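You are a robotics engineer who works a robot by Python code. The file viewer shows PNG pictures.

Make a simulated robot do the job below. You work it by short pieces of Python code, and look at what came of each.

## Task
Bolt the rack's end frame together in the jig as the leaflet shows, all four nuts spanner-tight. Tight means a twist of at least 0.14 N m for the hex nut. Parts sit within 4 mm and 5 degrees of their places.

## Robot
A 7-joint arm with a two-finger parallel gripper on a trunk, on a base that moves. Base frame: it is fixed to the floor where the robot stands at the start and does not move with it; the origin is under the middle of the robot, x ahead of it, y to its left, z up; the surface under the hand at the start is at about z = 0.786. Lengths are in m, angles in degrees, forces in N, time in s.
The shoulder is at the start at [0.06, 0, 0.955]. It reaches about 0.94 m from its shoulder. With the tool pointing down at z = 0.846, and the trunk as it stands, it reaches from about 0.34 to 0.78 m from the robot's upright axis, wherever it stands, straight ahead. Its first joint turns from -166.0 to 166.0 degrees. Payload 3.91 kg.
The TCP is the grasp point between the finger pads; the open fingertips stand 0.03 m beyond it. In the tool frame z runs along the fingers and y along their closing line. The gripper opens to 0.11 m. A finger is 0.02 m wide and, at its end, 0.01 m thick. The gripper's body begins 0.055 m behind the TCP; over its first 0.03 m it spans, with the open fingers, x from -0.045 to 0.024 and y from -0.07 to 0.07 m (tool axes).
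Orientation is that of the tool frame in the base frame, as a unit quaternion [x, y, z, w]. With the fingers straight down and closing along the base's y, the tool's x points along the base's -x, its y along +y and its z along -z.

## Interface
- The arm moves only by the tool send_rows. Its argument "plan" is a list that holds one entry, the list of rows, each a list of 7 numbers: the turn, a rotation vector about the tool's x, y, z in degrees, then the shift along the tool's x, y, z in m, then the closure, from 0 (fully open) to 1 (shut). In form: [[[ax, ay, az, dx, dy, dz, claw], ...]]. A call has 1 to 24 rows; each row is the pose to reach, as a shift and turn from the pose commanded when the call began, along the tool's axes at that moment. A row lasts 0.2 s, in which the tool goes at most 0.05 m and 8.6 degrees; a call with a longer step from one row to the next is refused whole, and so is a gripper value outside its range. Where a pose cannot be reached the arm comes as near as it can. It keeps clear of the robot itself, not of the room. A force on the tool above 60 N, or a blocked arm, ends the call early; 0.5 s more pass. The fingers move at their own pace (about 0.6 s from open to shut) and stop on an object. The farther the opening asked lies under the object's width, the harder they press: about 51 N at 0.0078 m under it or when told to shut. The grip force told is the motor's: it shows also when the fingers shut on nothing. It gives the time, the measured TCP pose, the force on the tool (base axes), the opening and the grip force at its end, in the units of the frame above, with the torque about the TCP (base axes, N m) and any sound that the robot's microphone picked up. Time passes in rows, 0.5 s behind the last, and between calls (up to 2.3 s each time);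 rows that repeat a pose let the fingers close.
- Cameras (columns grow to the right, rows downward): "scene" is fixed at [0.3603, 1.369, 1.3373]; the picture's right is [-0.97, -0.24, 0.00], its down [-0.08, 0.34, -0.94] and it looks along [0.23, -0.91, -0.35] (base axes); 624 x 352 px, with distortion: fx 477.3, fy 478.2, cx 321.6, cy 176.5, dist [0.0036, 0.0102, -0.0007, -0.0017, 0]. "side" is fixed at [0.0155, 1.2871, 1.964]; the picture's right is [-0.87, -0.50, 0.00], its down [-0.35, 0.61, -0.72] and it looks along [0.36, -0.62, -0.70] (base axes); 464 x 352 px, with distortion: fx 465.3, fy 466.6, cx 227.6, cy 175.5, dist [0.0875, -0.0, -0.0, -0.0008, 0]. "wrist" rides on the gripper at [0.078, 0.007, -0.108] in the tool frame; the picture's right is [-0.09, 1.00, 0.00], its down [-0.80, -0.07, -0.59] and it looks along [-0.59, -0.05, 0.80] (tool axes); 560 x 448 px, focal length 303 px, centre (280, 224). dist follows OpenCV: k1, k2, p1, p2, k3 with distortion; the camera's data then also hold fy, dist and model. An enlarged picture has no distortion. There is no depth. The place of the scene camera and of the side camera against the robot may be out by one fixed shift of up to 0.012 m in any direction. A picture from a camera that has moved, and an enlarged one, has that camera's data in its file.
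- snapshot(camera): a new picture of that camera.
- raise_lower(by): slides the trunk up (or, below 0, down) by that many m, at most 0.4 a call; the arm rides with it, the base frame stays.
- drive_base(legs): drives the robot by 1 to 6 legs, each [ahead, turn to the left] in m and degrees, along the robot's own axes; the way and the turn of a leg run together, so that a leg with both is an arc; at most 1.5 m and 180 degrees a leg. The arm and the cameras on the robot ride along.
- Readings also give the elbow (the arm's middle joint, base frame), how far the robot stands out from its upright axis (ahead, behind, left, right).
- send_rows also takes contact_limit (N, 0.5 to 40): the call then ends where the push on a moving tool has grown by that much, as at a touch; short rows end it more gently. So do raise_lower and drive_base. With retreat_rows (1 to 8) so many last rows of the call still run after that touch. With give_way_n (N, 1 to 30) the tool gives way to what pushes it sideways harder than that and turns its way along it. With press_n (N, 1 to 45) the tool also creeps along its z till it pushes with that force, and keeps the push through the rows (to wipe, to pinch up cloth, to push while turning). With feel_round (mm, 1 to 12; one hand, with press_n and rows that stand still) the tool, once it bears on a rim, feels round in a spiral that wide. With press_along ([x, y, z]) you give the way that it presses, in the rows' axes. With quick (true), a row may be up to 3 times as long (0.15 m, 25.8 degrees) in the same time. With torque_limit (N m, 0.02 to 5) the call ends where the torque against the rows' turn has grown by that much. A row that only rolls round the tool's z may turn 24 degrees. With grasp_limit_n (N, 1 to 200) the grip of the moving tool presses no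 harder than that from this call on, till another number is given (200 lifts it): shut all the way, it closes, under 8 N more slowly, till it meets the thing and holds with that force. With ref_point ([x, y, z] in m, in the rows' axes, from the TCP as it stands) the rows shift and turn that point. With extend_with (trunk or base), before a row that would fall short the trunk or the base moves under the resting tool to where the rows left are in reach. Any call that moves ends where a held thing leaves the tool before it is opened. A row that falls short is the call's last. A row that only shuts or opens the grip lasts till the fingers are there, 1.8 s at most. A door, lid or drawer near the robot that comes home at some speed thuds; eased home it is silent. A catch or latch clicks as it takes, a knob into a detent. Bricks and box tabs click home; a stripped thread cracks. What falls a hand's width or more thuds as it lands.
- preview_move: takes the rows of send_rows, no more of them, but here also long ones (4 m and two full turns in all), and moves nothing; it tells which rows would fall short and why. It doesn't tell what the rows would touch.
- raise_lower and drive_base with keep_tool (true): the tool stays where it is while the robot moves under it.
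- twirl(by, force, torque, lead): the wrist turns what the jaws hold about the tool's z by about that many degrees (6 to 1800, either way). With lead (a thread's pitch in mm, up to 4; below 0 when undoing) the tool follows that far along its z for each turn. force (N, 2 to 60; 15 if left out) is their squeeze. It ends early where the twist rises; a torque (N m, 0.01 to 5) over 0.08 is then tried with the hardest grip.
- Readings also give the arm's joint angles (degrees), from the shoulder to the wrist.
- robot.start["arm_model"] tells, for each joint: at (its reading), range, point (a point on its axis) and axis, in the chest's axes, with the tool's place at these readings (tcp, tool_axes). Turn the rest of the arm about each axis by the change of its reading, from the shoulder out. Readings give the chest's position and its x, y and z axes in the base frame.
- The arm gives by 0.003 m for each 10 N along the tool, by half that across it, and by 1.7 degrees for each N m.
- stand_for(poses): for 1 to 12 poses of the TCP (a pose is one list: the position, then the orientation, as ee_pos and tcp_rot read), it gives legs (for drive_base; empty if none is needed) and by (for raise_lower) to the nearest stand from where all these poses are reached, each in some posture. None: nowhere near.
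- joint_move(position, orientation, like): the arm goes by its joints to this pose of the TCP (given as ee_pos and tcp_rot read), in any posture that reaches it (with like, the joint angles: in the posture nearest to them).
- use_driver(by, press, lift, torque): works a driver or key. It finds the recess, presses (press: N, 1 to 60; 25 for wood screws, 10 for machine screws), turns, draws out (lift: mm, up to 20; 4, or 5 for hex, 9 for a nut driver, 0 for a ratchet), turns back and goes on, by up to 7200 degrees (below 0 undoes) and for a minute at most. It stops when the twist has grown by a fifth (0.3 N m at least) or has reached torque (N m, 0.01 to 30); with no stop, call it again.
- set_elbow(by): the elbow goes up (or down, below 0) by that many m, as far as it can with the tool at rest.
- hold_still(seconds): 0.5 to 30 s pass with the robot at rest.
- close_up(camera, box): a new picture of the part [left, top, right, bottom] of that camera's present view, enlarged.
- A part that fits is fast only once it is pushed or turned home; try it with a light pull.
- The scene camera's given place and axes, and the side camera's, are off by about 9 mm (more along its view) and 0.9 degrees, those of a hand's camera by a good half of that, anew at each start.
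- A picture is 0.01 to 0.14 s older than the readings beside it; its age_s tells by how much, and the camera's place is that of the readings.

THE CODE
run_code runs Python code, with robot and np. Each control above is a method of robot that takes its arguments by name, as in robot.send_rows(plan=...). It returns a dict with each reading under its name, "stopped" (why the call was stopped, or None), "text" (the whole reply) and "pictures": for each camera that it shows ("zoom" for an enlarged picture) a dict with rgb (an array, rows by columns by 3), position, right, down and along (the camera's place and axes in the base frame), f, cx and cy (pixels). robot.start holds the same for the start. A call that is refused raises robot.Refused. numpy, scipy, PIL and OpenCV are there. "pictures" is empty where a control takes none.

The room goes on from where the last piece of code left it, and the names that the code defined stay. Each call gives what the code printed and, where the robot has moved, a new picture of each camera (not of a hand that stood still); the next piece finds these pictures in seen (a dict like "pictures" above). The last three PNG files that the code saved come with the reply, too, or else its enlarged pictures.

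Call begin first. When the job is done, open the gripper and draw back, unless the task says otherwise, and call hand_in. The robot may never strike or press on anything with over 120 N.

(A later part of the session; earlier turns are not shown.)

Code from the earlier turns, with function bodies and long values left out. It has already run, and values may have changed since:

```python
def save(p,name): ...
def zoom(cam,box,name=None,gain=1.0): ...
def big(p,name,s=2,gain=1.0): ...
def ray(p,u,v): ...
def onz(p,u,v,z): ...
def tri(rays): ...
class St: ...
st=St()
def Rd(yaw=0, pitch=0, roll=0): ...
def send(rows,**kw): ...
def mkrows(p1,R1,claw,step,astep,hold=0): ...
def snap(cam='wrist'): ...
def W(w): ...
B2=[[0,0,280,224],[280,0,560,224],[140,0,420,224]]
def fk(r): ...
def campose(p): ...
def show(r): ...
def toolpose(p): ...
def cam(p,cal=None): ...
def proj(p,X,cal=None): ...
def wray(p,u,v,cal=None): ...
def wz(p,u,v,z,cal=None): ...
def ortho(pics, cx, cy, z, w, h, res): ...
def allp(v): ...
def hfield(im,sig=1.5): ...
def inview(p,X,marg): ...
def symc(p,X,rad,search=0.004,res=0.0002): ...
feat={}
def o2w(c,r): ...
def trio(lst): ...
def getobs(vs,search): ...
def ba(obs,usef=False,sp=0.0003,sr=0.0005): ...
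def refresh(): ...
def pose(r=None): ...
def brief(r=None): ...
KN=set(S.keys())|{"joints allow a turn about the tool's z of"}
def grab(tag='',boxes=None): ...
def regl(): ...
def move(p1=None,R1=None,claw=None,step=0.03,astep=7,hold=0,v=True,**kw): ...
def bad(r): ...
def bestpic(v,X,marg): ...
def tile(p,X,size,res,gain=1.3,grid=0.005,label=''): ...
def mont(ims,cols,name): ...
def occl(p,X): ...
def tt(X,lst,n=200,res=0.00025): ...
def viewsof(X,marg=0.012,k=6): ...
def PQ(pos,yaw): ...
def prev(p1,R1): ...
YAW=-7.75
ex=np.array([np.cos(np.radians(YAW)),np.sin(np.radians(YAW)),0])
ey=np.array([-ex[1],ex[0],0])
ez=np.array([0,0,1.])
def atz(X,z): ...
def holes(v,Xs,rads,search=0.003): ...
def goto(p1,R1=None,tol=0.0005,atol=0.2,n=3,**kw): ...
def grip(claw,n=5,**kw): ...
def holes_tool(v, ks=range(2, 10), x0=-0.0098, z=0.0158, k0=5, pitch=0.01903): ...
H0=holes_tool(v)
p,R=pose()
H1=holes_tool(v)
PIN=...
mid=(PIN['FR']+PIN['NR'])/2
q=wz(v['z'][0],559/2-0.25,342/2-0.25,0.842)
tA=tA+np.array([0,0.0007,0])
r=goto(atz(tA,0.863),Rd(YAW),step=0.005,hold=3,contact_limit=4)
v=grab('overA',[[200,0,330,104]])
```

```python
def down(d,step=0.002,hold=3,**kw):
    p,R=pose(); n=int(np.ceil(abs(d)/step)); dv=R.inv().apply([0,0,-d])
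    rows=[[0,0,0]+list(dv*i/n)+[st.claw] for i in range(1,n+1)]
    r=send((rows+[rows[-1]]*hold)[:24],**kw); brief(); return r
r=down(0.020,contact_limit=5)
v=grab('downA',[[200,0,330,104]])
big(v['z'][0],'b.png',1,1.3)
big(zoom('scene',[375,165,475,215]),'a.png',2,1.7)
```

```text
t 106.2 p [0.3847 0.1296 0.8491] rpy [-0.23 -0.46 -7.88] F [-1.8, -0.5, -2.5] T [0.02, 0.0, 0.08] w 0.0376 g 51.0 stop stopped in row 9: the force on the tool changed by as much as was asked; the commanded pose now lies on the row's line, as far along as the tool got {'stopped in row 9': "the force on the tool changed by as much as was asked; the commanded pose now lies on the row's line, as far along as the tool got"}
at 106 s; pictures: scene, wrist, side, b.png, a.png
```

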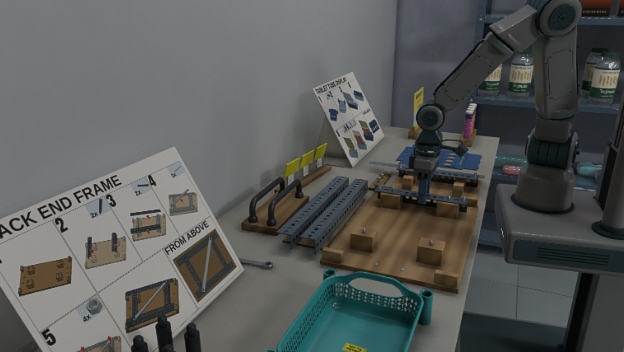

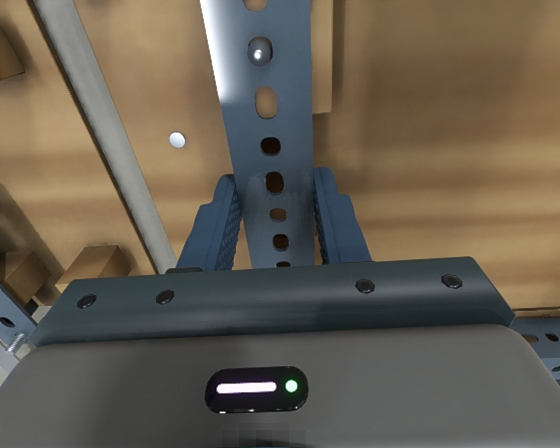

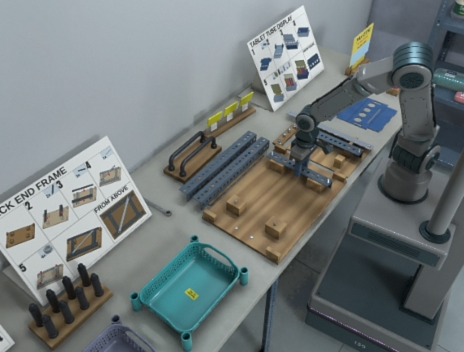

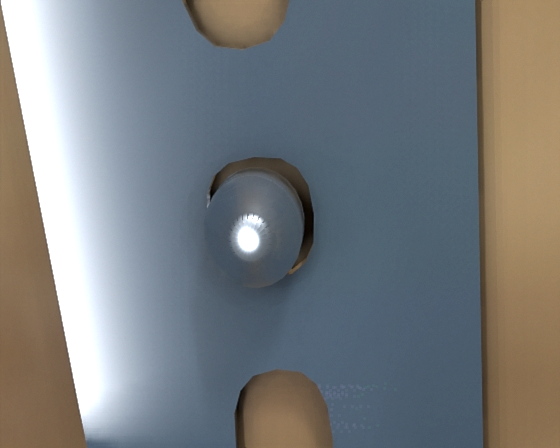

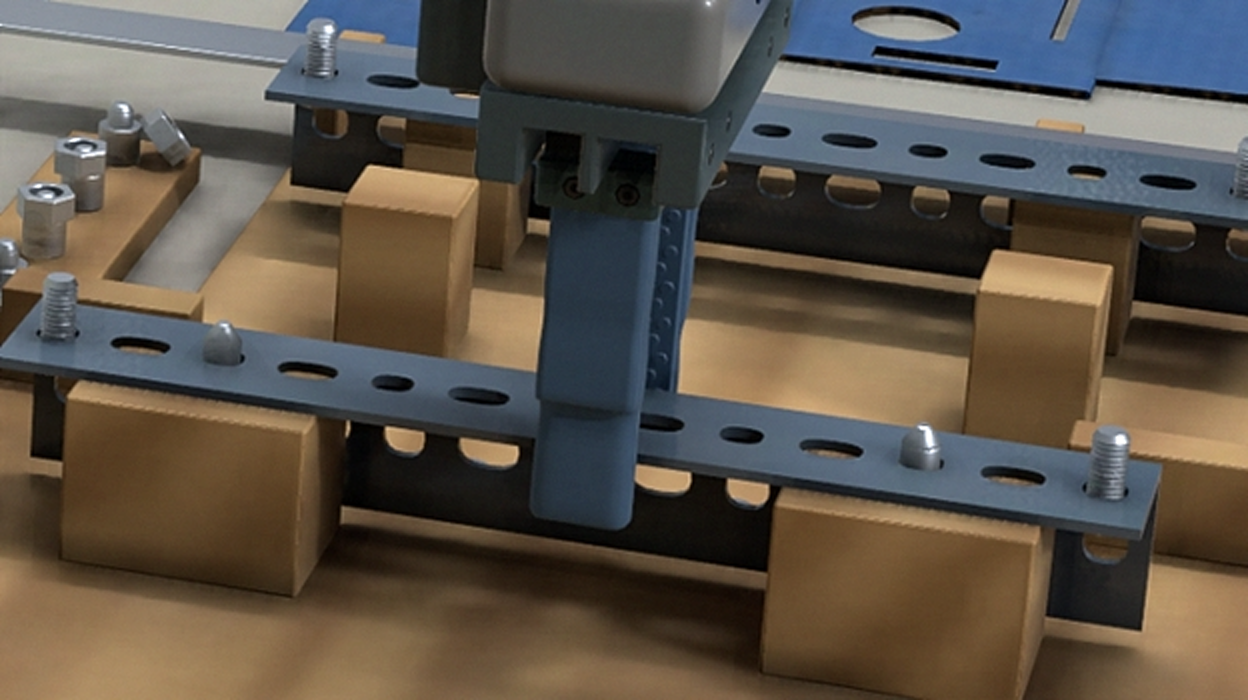

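```python
KN|={'stopped in row %d'%i for i in range(25)}
r=down(0.003,step=0.0006,contact_limit=6)
r=grip(W(0.06),4)
p,R=pose(); move(p+[0,0,0.05],R,step=0.012,hold=2)
v=grab('placedA',B2)
big(zoom('scene',[375,165,475,215]),'a.png',2,1.7)
gB=feat['b5'][0]-ex*0.009
move(atz(tA,0.93),Rd(YAW))
move(atz(gB,0.93),Rd(YAW),hold=1)
r=goto(atz(gB,0.885),Rd(YAW),hold=3); print(r['joint angles'])
v=grab('preB',[[170,0,370,160],[170,110,370,270]])
H=holes(v,[feat[f'b{k}'][0] for k in range(10)],[feat[f'b{k}'][1] for k in range(10)])
p,R=pose()
for k,h in enumerate(H):
    if h is not None: print(k,h,(h-feat[f'b{k}'][0])*1000,R.inv().apply(h-p))
```

```text
t 107.7 p [0.385  0.1292 0.8491] rpy [-0.21 -0.46 -7.93] F [-0.3, 0.5, -2.6] T [0.04, 0.0, 0.02] w 0.0376 g 50.9 stop stopped in row 5: the force on the tool changed by as much as was asked; the commanded pose now lies on the row's line, as far along as the tool got 
t 108.8 p [0.385  0.1294 0.849 ] rpy [-0.23 -0.46 -7.93] F [-0.1, -0.1, -0.4] T [0.03, 0.0, -0.01] w 0.0595 g 0.0 stop None {'mean force': [-0.1, -0.01, -0.29]}
t 110.3 p [0.3861 0.1313 0.9   ] rpy [-0.26 -0.17 -7.8 ] F [0.7, -0.4, 0.4] T [-0.01, 0.0, 0.01] w 0.0595 g 0.0 stop None {'mean force': [0.14, -0.35, 0.34]}
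t 111.2 p [0.3851 0.1319 0.9292] rpy [ 0.27 -0.02 -7.92] F [-0.2, -0.3, -0.6] T [0.04, 0.0, 0.03] w 0.0595 g 0.1 stop None 
t 113.2 p [ 0.345  -0.0794  0.9306] rpy [ 0.19 -0.03 -7.97] F [1.3, -0.3, -0.2] T [0.0, -0.03, -0.01] w 0.0595 g 0.1 stop None 
t 116.1 p [ 0.3466 -0.0791  0.8852] rpy [ 0.35  0.31 -7.47] F [0.4, -0.6, -0.5] T [0.03, -0.02, 0.0] w 0.0595 g 0.1 stop None {'mean force': [-0.42, 0.25, 0.17]}
[98.5, 16.5, 90.7, 139.1, -23.6, 43.9, 17.3]
3 [ 0.3933 -0.0853  0.828 ] [ 0.5 -0.6  0. ] [-0.0474 -0.0005  0.0569]
4 [ 0.3744 -0.0826  0.828 ] [ 0.4 -0.5  0. ] [-0.0283 -0.0003  0.0571]
5 [ 0.3555 -0.08    0.828 ] [ 0.4 -0.5  0. ] [-0.0092 -0.0002  0.0572]
6 [ 0.3361 -0.0774  0.828 ] [-0.2 -0.4  0. ] [ 0.0104 -0.      0.0573]
7 [ 0.3174 -0.0748  0.828 ] [ 0.  -0.4  0. ] [0.0292 0.0001 0.0574]
8 [ 0.2988 -0.0723  0.828 ] [ 0.2 -0.5  0. ] [0.048  0.0001 0.0575]
9 [ 0.2798 -0.0698  0.8279] [ 0.1 -0.5  0. ] [0.0671 0.0002 0.0577]
at 116 s; pictures: scene, wrist, side, a.png
```

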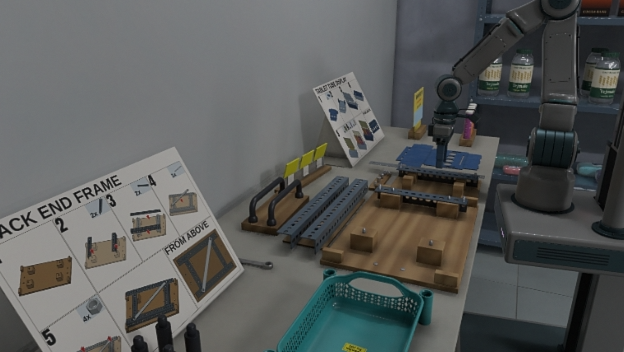

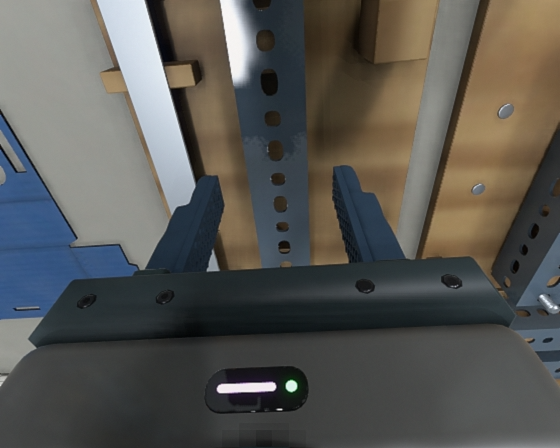

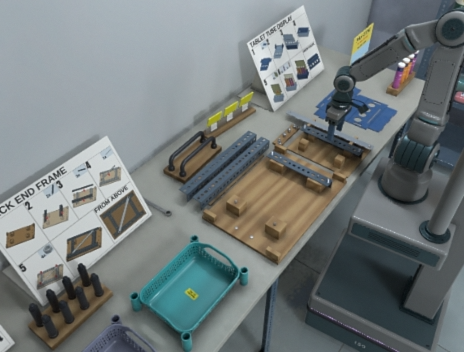

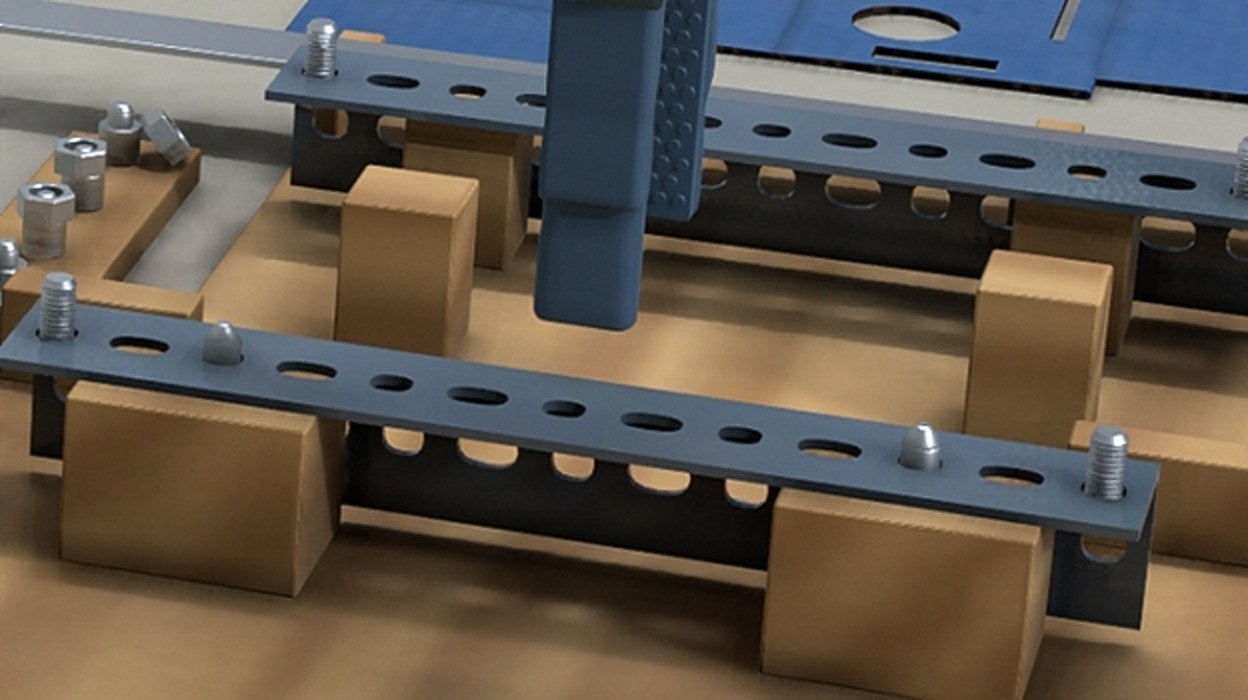

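```python
r=grip(W(0.052),2)
gB=gB+np.array([0.0003,-0.0004,0])
r=move(atz(gB,0.843),Rd(YAW),step=0.005,hold=3,contact_limit=6)
if not bad(r):
    r=grip(1.0,5)
    p,R=pose()
    move(p+[0,0,0.015],R,step=0.004,hold=1)
    r=move(p+[0,0,0.10],R,step=0.012,hold=3)
    v=grab('liftB',[[170,0,370,160],[170,110,370,270]]); H1=holes_tool(v); print(H1)
    big(zoom('scene',[380,120,490,215]),'a.png',1,1.7)
```

```text
t 116.9 p [ 0.3466 -0.0791  0.8851] rpy [ 0.34  0.31 -7.47] F [-0.3, 0.2, -0.9] T [-0.02, -0.02, -0.01] w 0.0512 g 0.0 stop None {'mean force': [0.19, 0.18, -0.31]}
t 119.5 p [ 0.3457 -0.0789  0.8432] rpy [ 0.15 -0.14 -7.74] F [0.6, 0.8, 0.7] T [0.01, 0.02, 0.01] w 0.0512 g 0.0 stop None {'mean force': [0.31, -0.08, 0.24]}
t 120.9 p [ 0.3457 -0.079   0.8431] rpy [ 0.09 -0.14 -7.75] F [0.0, 0.3, 0.4] T [-0.02, 0.02, 0.02] w 0.0377 g 51.2 stop None {'mean force': [0.03, -0.17, 0.05]}
t 122.3 p [ 0.3456 -0.0777  0.8573] rpy [ 0.3  -0.06 -7.79] F [0.5, 1.4, -2.4] T [0.06, 0.02, 0.02] w 0.0377 g 50.8 stop None 
t 124.6 p [ 0.3451 -0.0779  0.9444] rpy [-0.1  -0.25 -7.79] F [0.0, 0.1, -3.4] T [0.04, 0.06, -0.01] w 0.0377 g 50.7 stop None {'mean force': [-0.29, 0.17, -3.11]}
{4: array([-0.028 ,  0.0002,  0.0158]), 5: array([-0.0092,  0.0002,  0.0158]), 6: array([0.01  , 0.0002, 0.0158]), 7: array([0.029 , 0.0001, 0.0158]), 8: array([0.0479, 0.0001, 0.0158]), 9: array([0.0671, 0.0003, 0.0158])}
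at 125 s; pictures: scene, wrist, side, a.png
```

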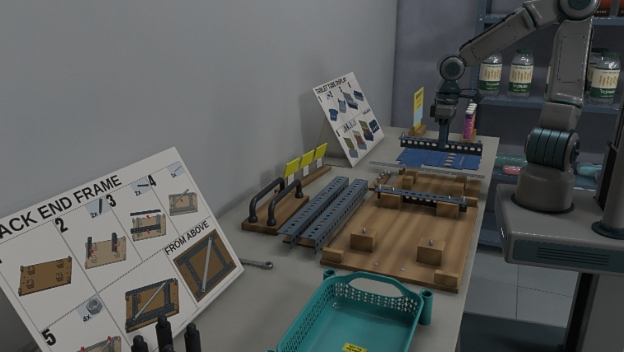

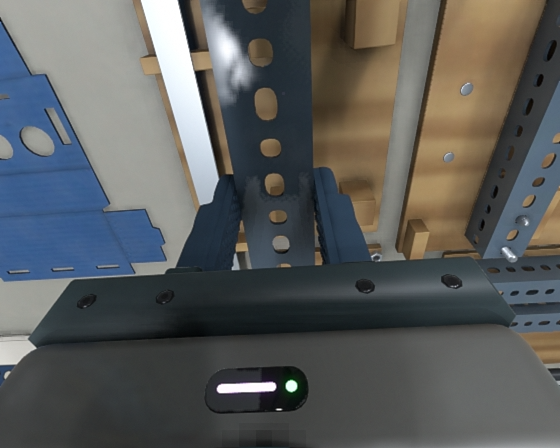

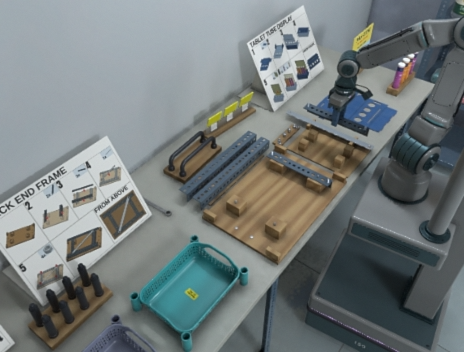

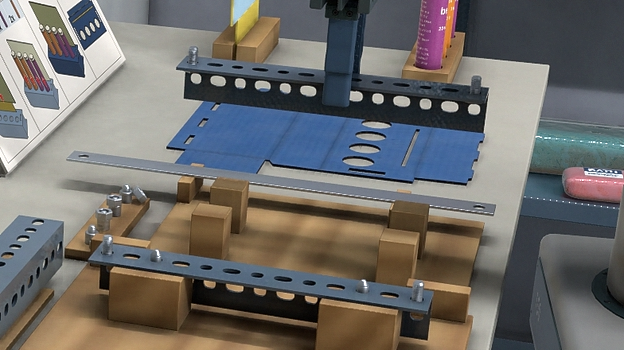

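```python
mid=(PIN['FL']+PIN['NL'])/2
tB=mid+ex*0.009
r=move([0.43,0.33,0.95],Rd(YAW),step=0.025); print(r['joint angles'])
r=move([0.43,0.37,0.95],Rd(YAW+90),astep=6); print(r['joint angles'])
r=move(atz(tB,0.95),Rd(YAW+180),astep=6,hold=2); print(r['joint angles'])
r=goto(atz(tB,0.895),Rd(YAW+180),step=0.01,hold=3); print(r['joint angles'])
v=grab('overB',[[200,0,330,104],[170,110,370,270]])
big(v['z'][0],'b.png',1,1.3)
big(zoom('scene',[325,190,465,270]),'a.png',2,1.7)
print(proj(v['z'][0],atz(PIN['FL'],0.842)))
```

```text
t 129.1 p [0.4307 0.3275 0.9495] rpy [-0.12 -0.18 -7.73] F [-0.2, 0.1, -2.4] T [0.04, 0.03, -0.03] w 0.0377 g 51.2 stop None 
[98.1, -30.8, 124.8, 98.5, 27.3, 65.4, 26.7]
t 132.5 p [0.4287 0.3725 0.9498] rpy [ 0.32  0.25 82.04] F [-0.2, -0.1, -3.1] T [-0.02, 0.05, 0.0] w 0.0377 g 50.6 stop None 
[98.1, -35.2, 126.1, 91.9, 29.9, 68.7, -60.3]
t 136.9 p [0.44   0.3911 0.9505] rpy [ -0.14   0.28 172.4 ] F [-0.4, 0.6, -3.3] T [-0.03, -0.02, 0.01] w 0.0377 g 51.0 stop None {'mean force': [0.24, 0.12, -3.55]}
[100.3, -37.3, 128.2, 87.4, 30.4, 70.0, -149.3]
t 140.6 p [0.4376 0.3915 0.8958] rpy [ -0.45   0.07 172.43] F [-0.3, 0.6, -3.8] T [-0.07, -0.02, 0.01] w 0.0377 g 50.9 stop None {'mean force': [-0.17, -0.59, -3.4]}
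[100.9, -40.5, 130.3, 91.9, 34.0, 63.2, -151.8]
[[279.6255 166.7576]]
at 141 s; pictures: scene, wrist, side, b.png, a.png
```

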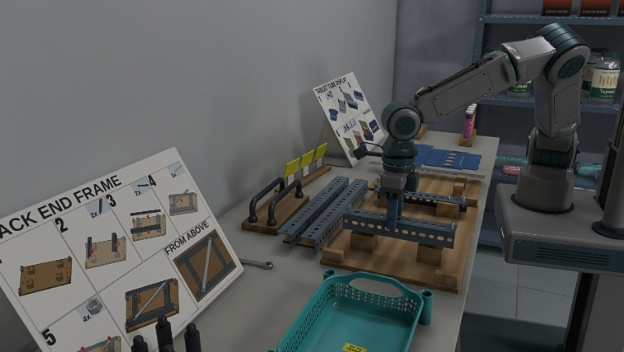

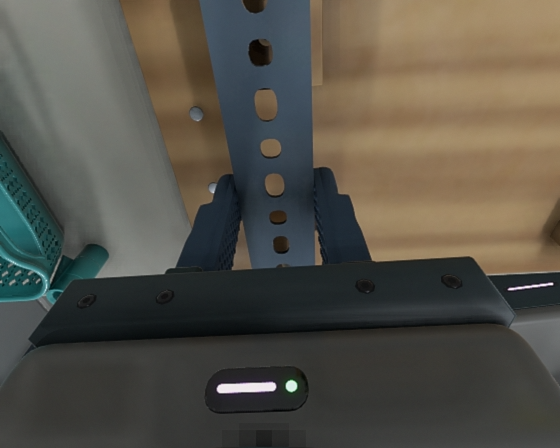

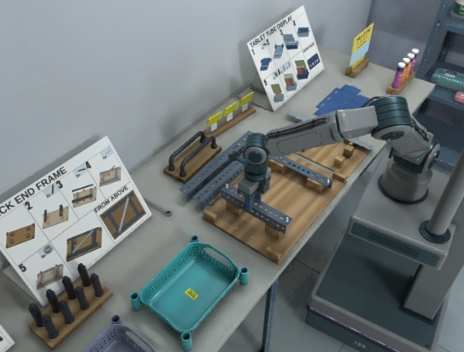

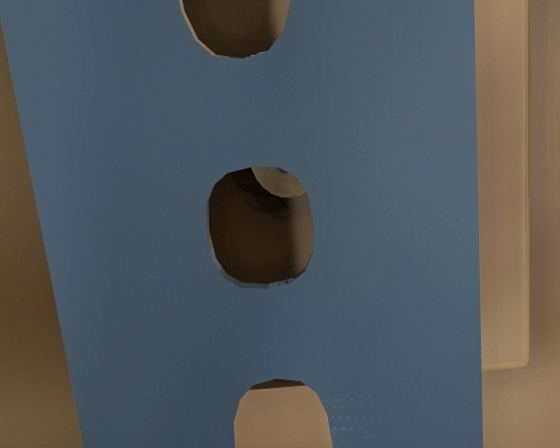

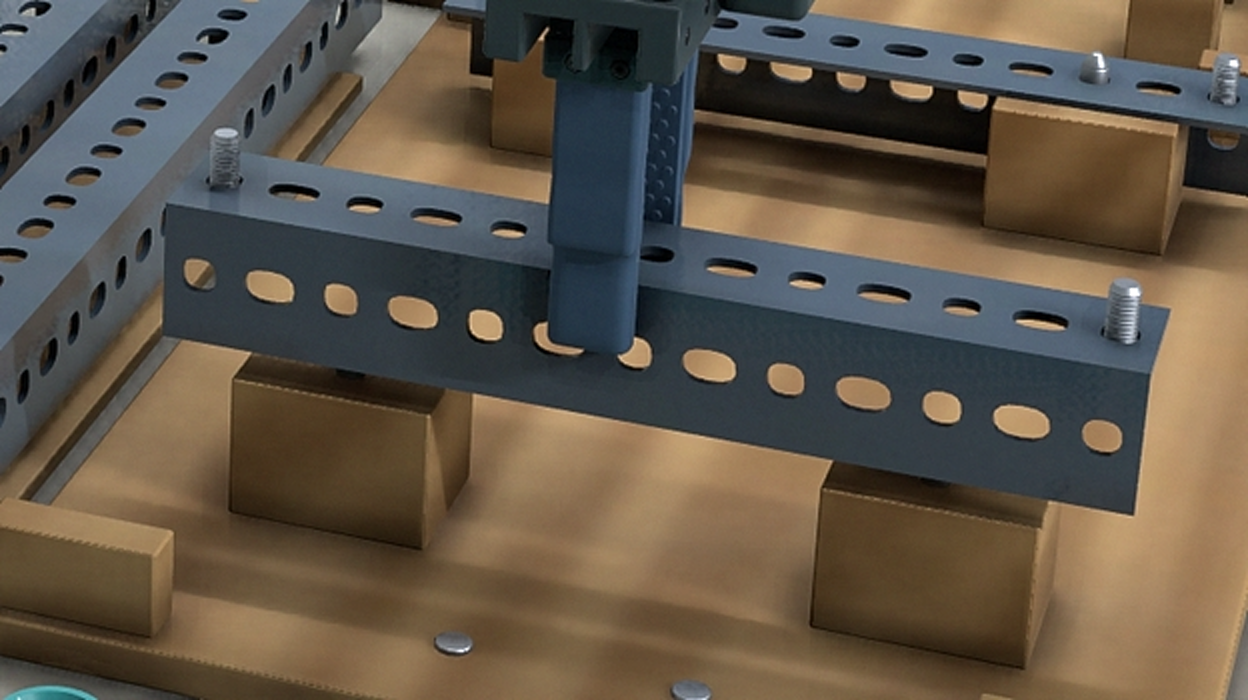

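```python
tB=tB+np.array([0.0005,-0.0003,0])
r=goto(atz(tB,0.864),Rd(YAW+180),step=0.005,hold=3,contact_limit=4); print(r['joint angles'])
v=grab('overB',[[200,0,330,104]])
big(v['z'][0],'b.png',1,1.3)
big(zoom('scene',[325,205,465,270]),'a.png',2,1.7)
```

```text
t 144.8 p [0.4386 0.3904 0.864 ] rpy [  0.13   0.03 172.23] F [-0.2, -0.6, -3.4] T [-0.06, -0.03, 0.01] w 0.0377 g 50.8 stop None {'mean force': [-0.16, -0.22, -3.29]}
[101.9, -43.0, 131.7, 93.3, 35.8, 60.3, -153.1]
at 145 s; pictures: scene, wrist, side, b.png, a.png
```

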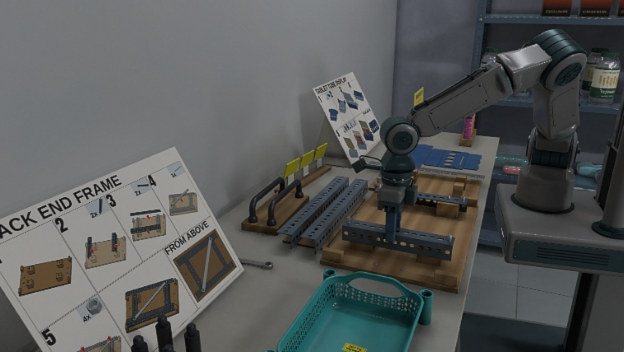

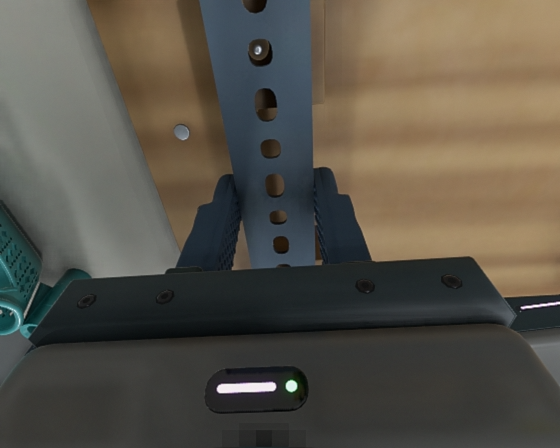

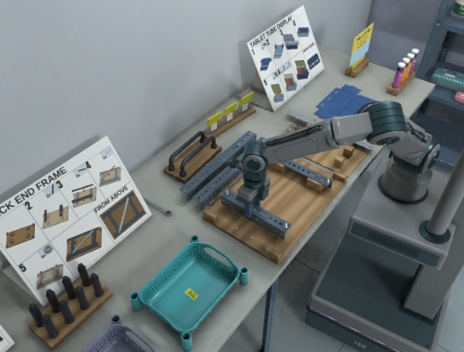

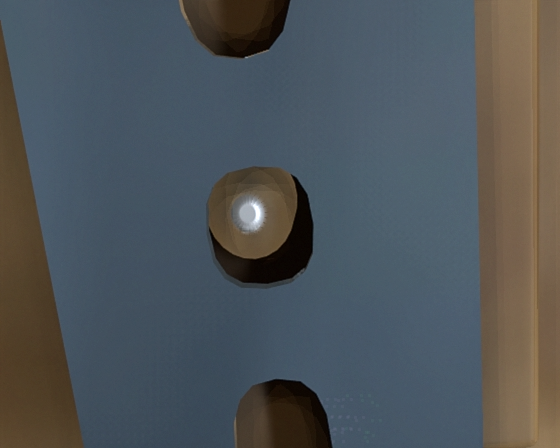

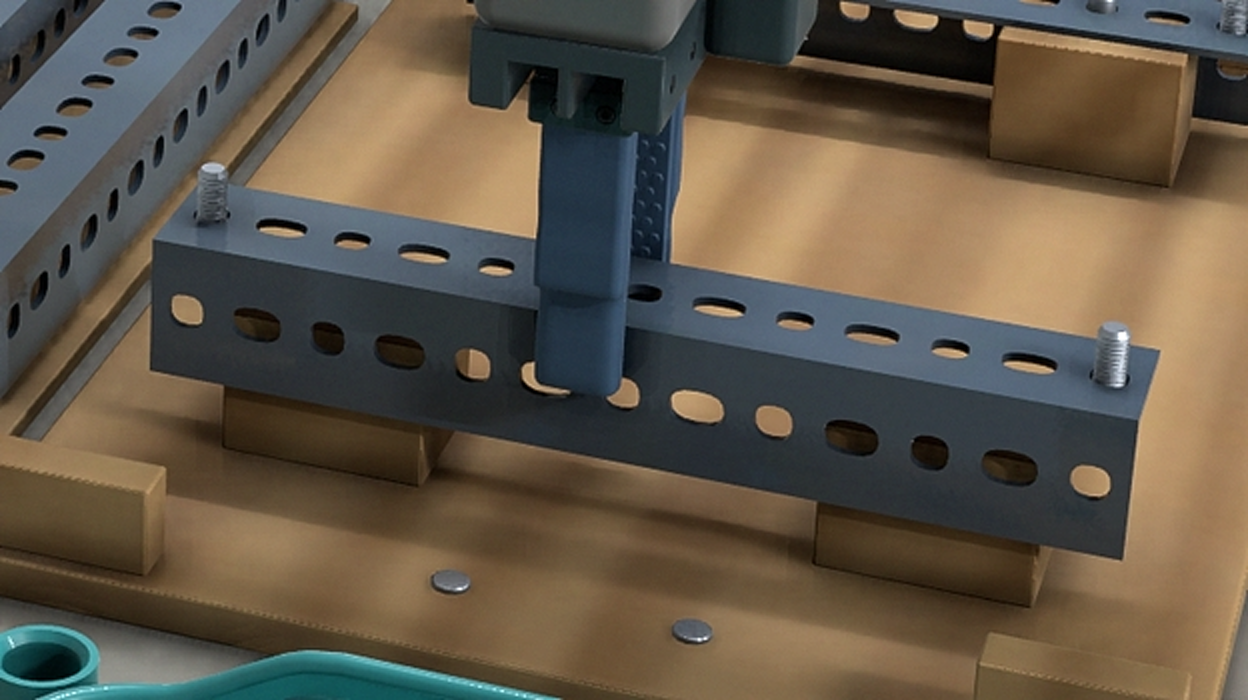

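```python
def shift(d,n=2,hold=2,**kw):
    p,R=pose(); dv=R.inv().apply(d)
    rows=[[0,0,0]+list(dv*i/n)+[st.claw] for i in range(1,n+1)]
    r=send(rows+[rows[-1]]*hold,**kw); brief(); return r
shift(ex*0.0006+ey*0.0006)
r=down(0.019,step=0.0015,contact_limit=6)
v=grab('downB',[[200,0,330,104]])
big(v['z'][0],'b.png',1,1.3)
big(zoom('scene',[325,205,465,270]),'a.png',2,1.7)
```

```text
t 145.8 p [0.4402 0.3915 0.8646] rpy [  0.05  -0.   172.27] F [0.1, -0.9, -3.4] T [-0.03, -0.04, -0.02] w 0.0377 g 51.0 stop None {'mean force': [-0.29, 0.2, -3.17]}
t 149.1 p [0.4406 0.391  0.8479] rpy [  0.11  -0.03 172.17] F [-1.0, 0.5, -2.4] T [-0.04, -0.01, -0.01] w 0.0377 g 50.8 stop stopped in row 14: the force on the tool changed by as much as was asked; the commanded pose now lies on the row's line, as far along as the tool got
at 149 s; pictures: scene, wrist, side, b.png, a.png
```

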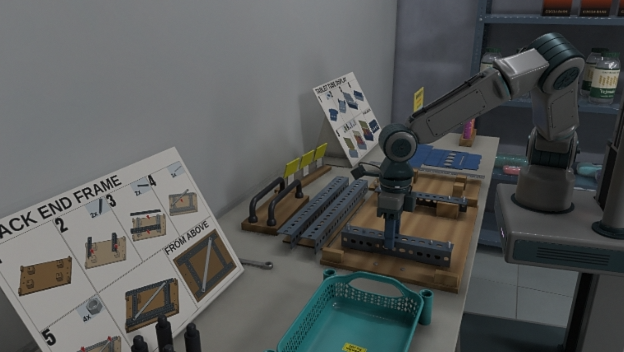

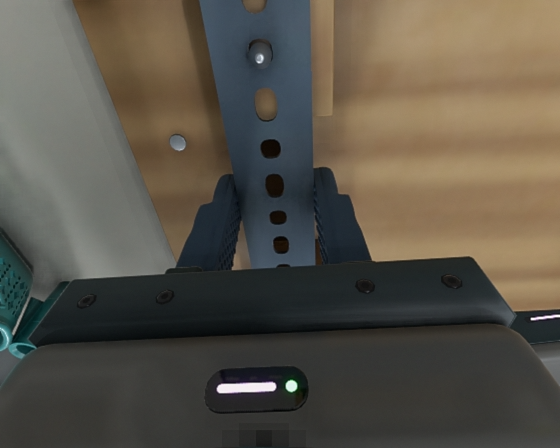

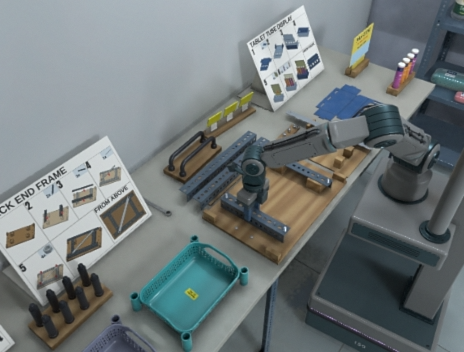

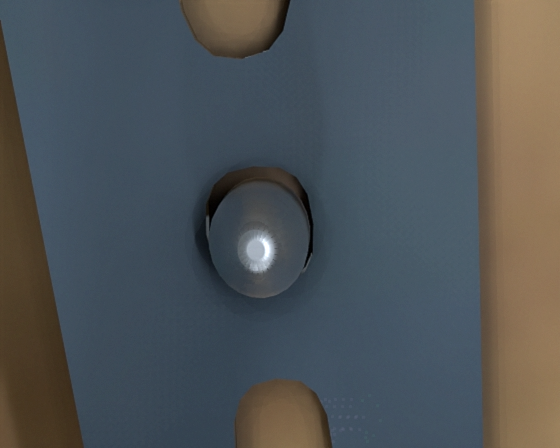

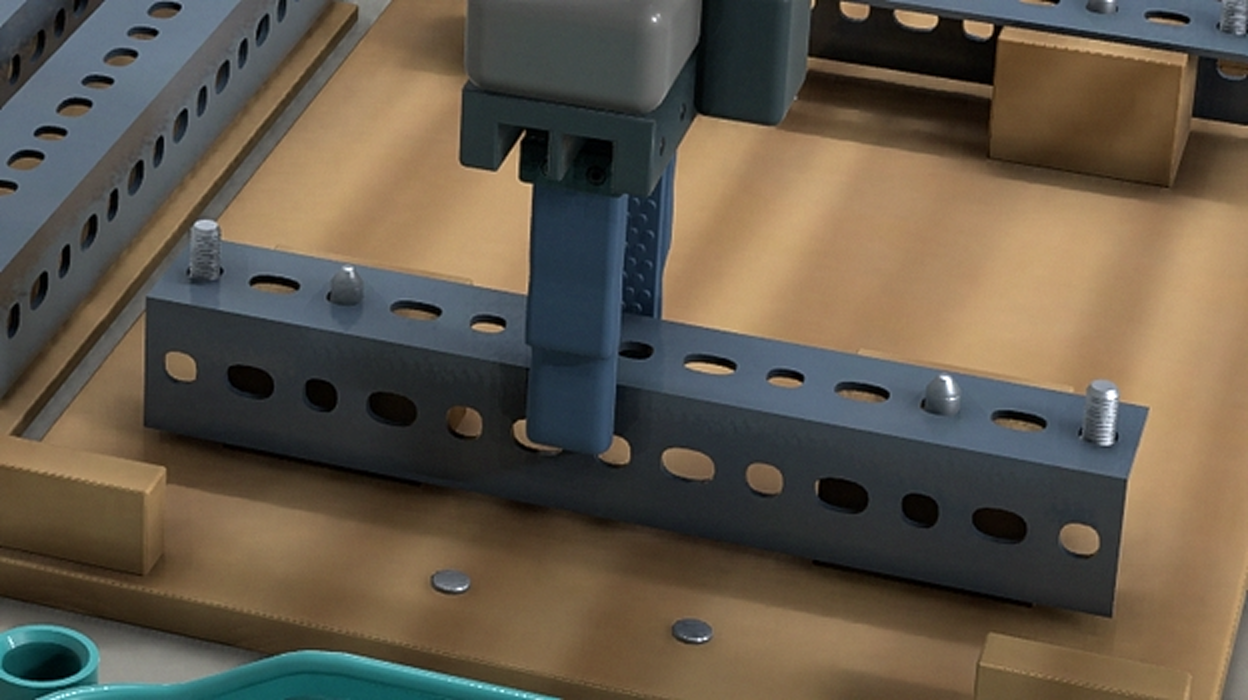

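```python
r=grip(W(0.06),4)
p,R=pose(); move(p+[0,0,0.08],R,step=0.015,hold=1)
r=move([0.43,0.37,0.95],Rd(YAW+90),claw=W(0.08)); print(r['joint angles'])
YL=YAW+90
STUD={'FR':PIN['FR']+ex*0.038,'NR':PIN['NR']-ex*0.038,'FL':PIN['FL']+ex*0.038,'NL':PIN['NL']-ex*0.038}
for k in STUD: STUD[k][2]=0.849
sv={k:[] for k in STUD}
def zoomat(X,half=40):
    uv=proj(st.pic,X)[0]; l=int(np.clip(uv[0]-half*1.25,0,560-half*2.5)); t=int(np.clip(uv[1]-half,0,448-2*half))
    return zoom('wrist',[l,t,l+int(half*2.5),t+2*half])
for k in ['FL','NL','NR','FR']:
    for off in [0.06,-0.01]:
        r=move(atz(STUD[k]+ey*off,0.915),Rd(YL),hold=3)
        if bad(r): break
        v=grab('stud'+k); v['z'].append(zoomat(STUD[k],48)); sv[k].append(v)
mont([tile(v['z'][0],STUD[k],0.03,0.0001,label=k) for k in sv for v in sv[k]],4,'a.png')
```

```text
t 150.2 p [0.4411 0.3905 0.8476] rpy [  0.12  -0.04 172.18] F [-0.9, 0.0, -0.3] T [-0.01, 0.02, 0.02] w 0.0601 g 0.0 stop None {'mean force': [-0.27, -0.23, -0.37]}
t 151.8 p [0.4406 0.3918 0.9286] rpy [  0.09  -0.02 172.21] F [0.3, -0.6, 0.9] T [-0.01, -0.05, 0.02] w 0.0601 g 0.1 stop None 
t 154.8 p [0.4293 0.37   0.9509] rpy [ 0.29  0.01 82.12] F [0.9, 0.1, -0.4] T [0.02, -0.02, -0.01] w 0.0795 g 0.0 stop None 
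[90.0, -46.1, 106.8, 92.1, 45.3, 76.8, -71.8]
t 156.4 p [0.5512 0.4369 0.9133] rpy [ 0.03 -0.05 82.29] F [0.5, -0.3, -0.6] T [0.01, -0.01, 0.02] w 0.0795 g 0.0 stop None {'mean force': [0.5, 0.55, -0.5]}
t 157.7 p [0.5425 0.3679 0.9161] rpy [-0.02 -0.18 82.37] F [0.5, -0.5, 0.2] T [-0.01, 0.01, -0.03] w 0.0795 g 0.1 stop None {'mean force': [-0.02, -0.26, 0.08]}
t 160.0 p [0.3239 0.4671 0.916 ] rpy [-0.18 -0.11 82.3 ] F [-0.2, -0.6, 0.6] T [-0.04, -0.01, 0.01] w 0.0795 g 0.0 stop None {'mean force': [-0.25, 0.52, 0.21]}
t 161.3 p [0.316  0.399  0.9141] rpy [-0.19  0.41 82.29] F [-0.7, 1.1, -0.3] T [0.01, -0.01, -0.03] w 0.0795 g 0.1 stop None {'mean force': [-0.15, -0.5, 0.2]}
t 163.9 p [0.2894 0.2029 0.913 ] rpy [ 0.19 -0.15 82.27] F [0.5, 1.0, -0.2] T [0.05, -0.02, -0.02] w 0.0795 g 0.1 stop None {'mean force': [0.26, -0.34, 0.25]}
t 165.2 p [0.2769 0.1347 0.9152] rpy [ 0.28 -0.1  82.28] F [-0.3, 0.4, -0.2] T [0.03, -0.01, 0.0] w 0.0795 g 0.0 stop None {'mean force': [-0.12, -0.55, 0.12]}
t 167.7 p [0.5149 0.1724 0.916 ] rpy [-0.36  0.12 82.25] F [0.2, -0.9, 0.2] T [0.02, -0.02, -0.01] w 0.0795 g 0.0 stop None {'mean force': [0.43, -0.03, 0.05]}
t 169.0 p [0.5056 0.1046 0.9176] rpy [ 0.2   0.16 82.36] F [0.6, 0.5, -0.7] T [0.03, 0.02, 0.0] w 0.0795 g 0.1 stop None {'mean force': [0.3, -0.23, 0.25]}
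at 169 s; pictures: scene, wrist, side, a.png
```

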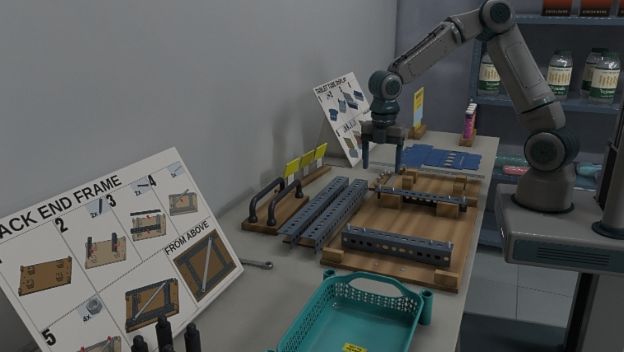

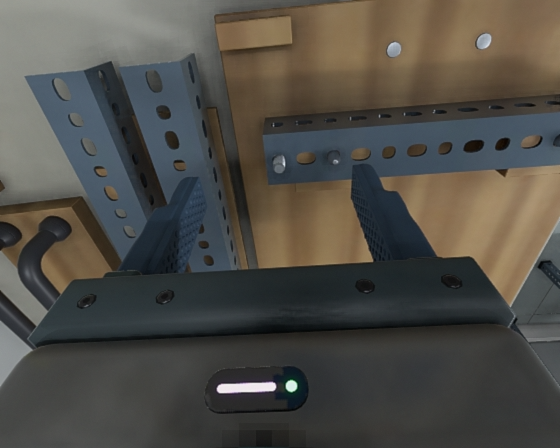

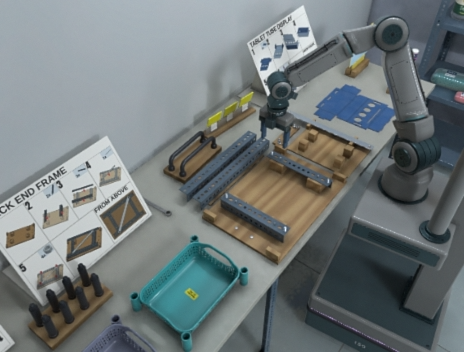

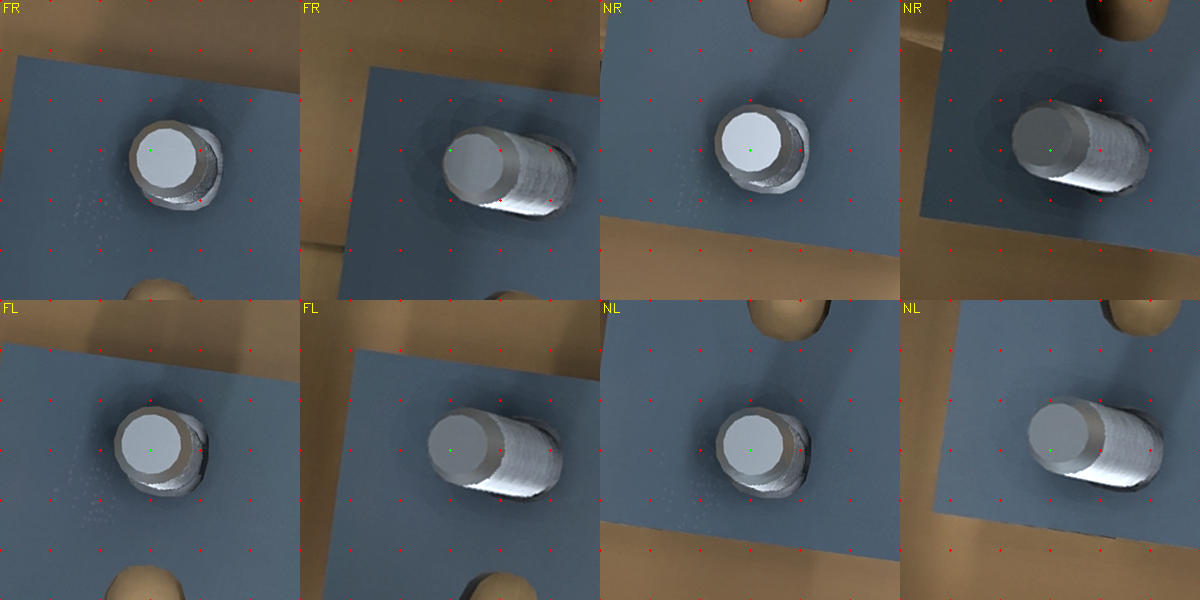

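```python
mk={'FR':[(166,158),(173,164)],'NR':[(151,142),(142,136)],'FL':[(151,144),(158,145)],'NL':[(153,145),(158,134)]}
SM={}
for k in mk:
    X,e=tt(STUD[k],[(v['pic'],c,r) for v,(c,r) in zip(sv[k],mk[k])],300,0.0001); print(k,X,e)
    pts=[]
    for v,(c,r) in zip(sv[k],mk[k]):
        Y=STUD[k]+[-(r-149.5)*1e-4,-(c-149.5)*1e-4,0]; o=cam(v['pic'])[0]; d=Y-o; pts.append(o+d*(0.8484-o[2])/d[2])
    SM[k]=np.mean(pts,0)
PT=0.01903
loc={'FR':[6,-7],'NR':[-6,-7],'FL':[6,7],'NL':[-6,7]}
def fit2d(A,B):
    A=np.array(A);B=np.array(B); a=A-A.mean(0); b=B-B.mean(0)
    th=np.arctan2(np.sum(a[:,0]*b[:,1]-a[:,1]*b[:,0]),np.sum(a*b)); Q=np.array([[np.cos(th),-np.sin(th)],[np.sin(th),np.cos(th)]])
    t=B.mean(0)-Q@A.mean(0); return np.degrees(th),t,(A@Q.T+t-B)*1000
print(fit2d([np.array(loc[k])*PT for k in SM],[SM[k][:2] for k in SM]))
print(SM)
for a,b in [('FR','FL'),('NR','NL'),('NR','FR'),('NL','FL'),('NL','FR')]:
    d=SM[b]-SM[a]; print(a,b,np.linalg.norm(d),np.degrees(np.arctan2(d[1],d[0])))
# long rails
def o3(c,r,cx,cy): return np.array([cx+(249.5-r)*0.0006,cy+(333-c)*0.0006,0.828])
L1=[o3(1139-667,265,0.58,0.13),o3(176,210,0.6,0.33)]; L2=[o3(1154-667,166,0.58,0.13),o3(190,110,0.6,0.33)]
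print(L1,L2,np.linalg.norm(L1[0]-L1[1]))
for nm,L in [('L1',L1),('L2',L2)]:
    for k in [1,3,9,11,17,19]:
        X=L[0]+(L[1]-L[0])*k/20; rays=[]
        for i,p in viewsof(X,0.009,6):
            Y,sc=symc(p,X,0.005,0.003)
            if sc>0.6: o=cam(p)[0]; rays.append((o,(Y-o)/np.linalg.norm(Y-o)))
        if len(rays)>1: Xo,e=tri(rays); print(nm,k,Xo,np.round(np.array(e)*1000,1))
```

```text
FR [0.5064 0.113  0.8469] [0.26 0.26]
NR [0.2811 0.1439 0.8516] [0.21 0.21]
FL [0.5436 0.3775 0.8471] [0.01 0.01]
NL [0.3172 0.4078 0.848 ] [0.58 0.58]
(np.float64(-7.905283700558431), array([0.4121, 0.2606]), array([[ 0.6246,  0.3819],
       [-0.7662, -0.5707],
       [ 0.0144, -0.336 ],
       [ 0.1272,  0.5248]]))
{'FR': array([0.5063, 0.1126, 0.8484]), 'NR': array([0.2815, 0.1449, 0.8484]), 'FL': array([0.5435, 0.3772, 0.8484]), 'NL': array([0.3172, 0.4077, 0.8484])}
FR FL 0.26721553470391346 81.98630402089675
NR NL 0.2652131206423038 82.25333844042737
NR FR 0.22711635483728476 -8.191576670918623
NL FL 0.228355017495061 -7.687468145439709
NL FR 0.3505071959856831 -57.35979303169061
[array([0.5707, 0.0466, 0.828 ]), array([0.6237, 0.4242, 0.828 ])] [array([0.6301, 0.0376, 0.828 ]), array([0.6837, 0.4158, 0.828 ])] 0.38130140309209454
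L1 1 [0.5736 0.0654 0.8295] [0.4 1.6 0.7 0.9 1.8]
L1 3 [0.5786 0.1029 0.8295] [0.6 1.5 0.8 0.9 1.6]
L1 9 [0.5941 0.2161 0.8296] [1.3 0.6 0.8 0.4]
L1 11 [0.5993 0.254  0.8292] [1.6 0.7 0.6 0.3 0.5 0.3]
L1 17 [0.6161 0.3678 0.8266] [0.2 0.3 0.  0.4]
L1 19 [0.621  0.4054 0.8273] [0.6 0.1 0.2 0.3 0.6]
L2 1 [0.6357 0.059  0.8245] [0.1 0.1]
L2 3 [0.6372 0.0953 0.8304] [1.1 0.8 0.3]
L2 17 [0.6749 0.3591 0.8285] [0.2 0.2]
L2 19 [0.6792 0.3969 0.8279] [0.2 0.2 0.5]
at 169 s; pictures: none, as the robot has not moved
```

```python
FA=-7.87; FC=np.array([0.4121,0.2606,0])
ex=np.array([np.cos(np.radians(FA)),np.sin(np.radians(FA)),0]); ey=np.array([-ex[1],ex[0],0])
SF={k:FC+ex*loc[k][0]*PT+ey*loc[k][1]*PT+ez*0.8484 for k in loc}
g1=np.array([0.5972,0.2352,0.828]); YL=82.06
move(atz(g1,0.93),Rd(YL),claw=W(0.05))
r=goto(atz(g1,0.885),Rd(YL),hold=3); print(r['joint angles'])
ZB=[[170,0,370,160],[170,110,370,270]]
v=grab('preL1',ZB)
def railfit(v,c,d,z,ks,par=0):
    Xs=[atz(c+d*PT*k,z) for k in ks]; H=holes(v,Xs,[0.0065 if (k+par)%2==0 else 0.005 for k in ks])
    kk=np.array([k for k,h in zip(ks,H) if h is not None]); Y=np.array([h for h in H if h is not None])
    A=np.stack([np.ones(len(kk)),kk],1); co=np.linalg.lstsq(A,Y,rcond=None)[0]
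    print('n',kk,'centre',co[0],'pitch',np.linalg.norm(co[1]),'dir',np.degrees(np.arctan2(co[1,1],co[1,0])),'res',np.abs(A@co-Y).max()*1000)
    return co
co=railfit(v,g1,ey,0.828,range(-4,3))
```

```text
t 170.8 p [0.5962 0.2339 0.9297] rpy [-0.08  0.13 81.63] F [0.0, 0.6, -0.5] T [-0.04, -0.01, -0.04] w 0.0494 g 0.0 stop None 
t 173.7 p [0.5971 0.2351 0.8854] rpy [-0.18  0.19 82.16] F [-0.6, -0.5, -0.5] T [0.0, 0.0, 0.03] w 0.0494 g 0.1 stop None {'mean force': [0.32, -0.1, 0.32]}
[5.5, 47.2, 49.0, 81.8, -37.0, 67.7, -33.7]
n [-4 -3 -2 -1  0  1  2] centre [0.5967 0.2355 0.828 ] pitch 0.019083692631171597 dir 82.217221319927 res 0.1857142857142613
at 174 s; pictures: scene, wrist, side, 426_zoom.png, 427_zoom.png
```

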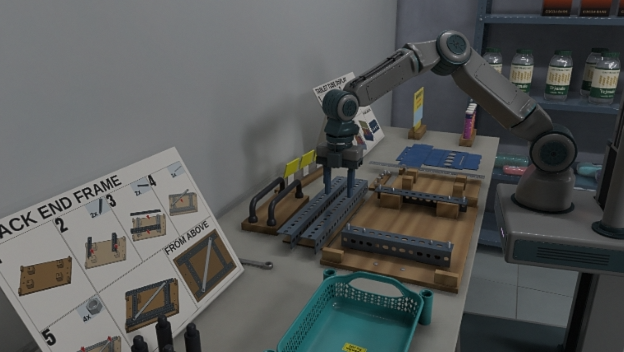

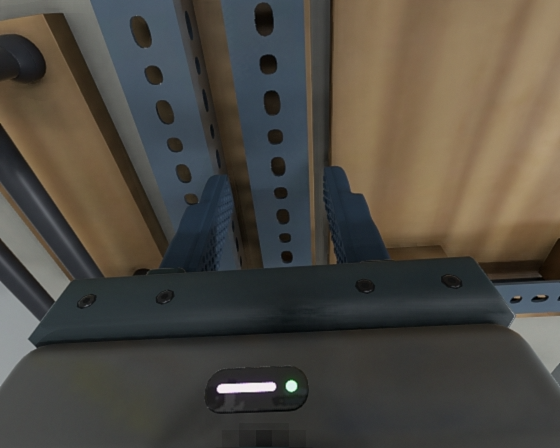

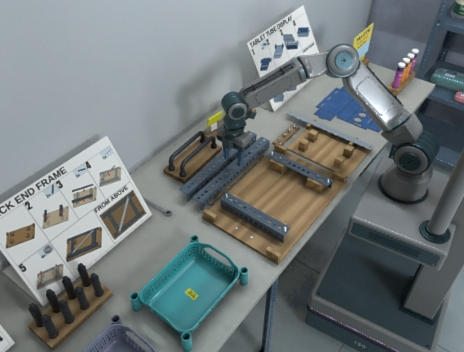

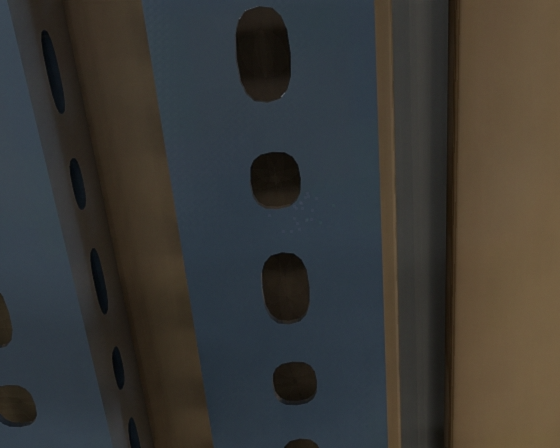

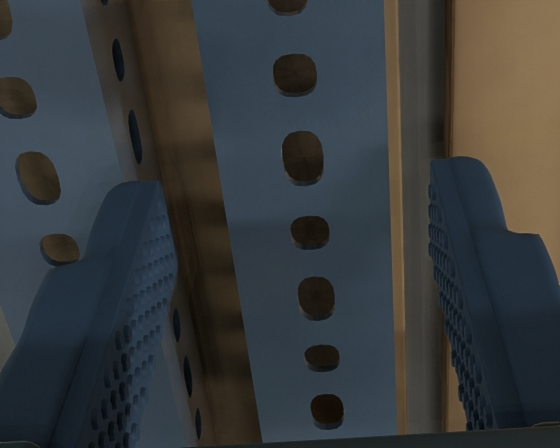

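```python
g1=np.array([0.5968,0.2355,0.828])
r=move(atz(g1,0.843),Rd(82.12),step=0.005,hold=3,contact_limit=6)
if not bad(r):
    r=grip(1.0,5)
    p,R=pose(); pg1=(p,R)
    move(p+[0,0,0.015],R,step=0.004,hold=1)
    r=move(p+[0,0,0.085],R,step=0.012,hold=3)
    v=grab('liftL1',ZB)
    def inhand(v,z=0.0155):
        pt,Rt=toolpose(v['pic']); ks=list(range(-1,5))
        H=holes(v,[pt+Rt.apply([k*PT,0,z]) for k in ks],[0.0065 if k%2==0 else 0.005 for k in ks])
        T=[(k,Rt.inv().apply(h-pt)) for k,h in zip(ks,H) if h is not None]
        for k,h in T: print(k,h*1000,round((h[0]-k*PT)*1000,2))
        kk=np.array([k for k,h in T]);Y=np.array([h for k,h in T]); co=np.linalg.lstsq(np.stack([np.ones(len(kk)),kk],1),Y,rcond=None)[0]
        print(co*1000,np.degrees(co[1,1]/co[1,0])); return co
    c1=inhand(v)
    big(zoom('scene',[270,130,400,250]),'a.png',1,1.7)
```

```text
t 176.3 p [0.5987 0.2375 0.8431] rpy [-0.01 -0.33 82.19] F [0.1, 0.2, 0.0] T [0.01, 0.0, -0.01] w 0.0494 g 0.1 stop None {'mean force': [0.09, 0.08, -0.43]}
t 177.7 p [0.5989 0.2375 0.843 ] rpy [-0.03 -0.32 82.19] F [0.0, -0.3, 0.6] T [0.01, 0.0, -0.02] w 0.0377 g 51.3 stop None {'mean force': [-0.17, -0.38, 0.33]}
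t 179.0 p [0.5979 0.2368 0.8571] rpy [ 0.   -0.24 82.26] F [-0.6, 0.3, -4.8] T [0.0, -0.03, 0.02] w 0.0377 g 50.9 stop None 
t 180.9 p [0.5986 0.2368 0.928 ] rpy [ 0.06 -0.2  82.23] F [0.4, 0.2, -3.8] T [0.04, -0.03, 0.03] w 0.0377 g 51.4 stop None {'mean force': [0.08, 0.16, -4.69]}
0 [ 1.8105 -0.0452 15.4936] 1.81
1 [20.7414 -0.0317 15.494 ] 1.71
2 [39.7714 -0.0317 15.494 ] 1.71
3 [58.7879 -0.1308 15.4939] 1.7
4 [77.309  -0.1622 15.4957] 1.19
[[ 1.8754 -0.0137 15.4934]
 [18.9043 -0.0333  0.0004]] -0.10097603339504302
at 181 s; pictures: scene, wrist, side, a.png
```

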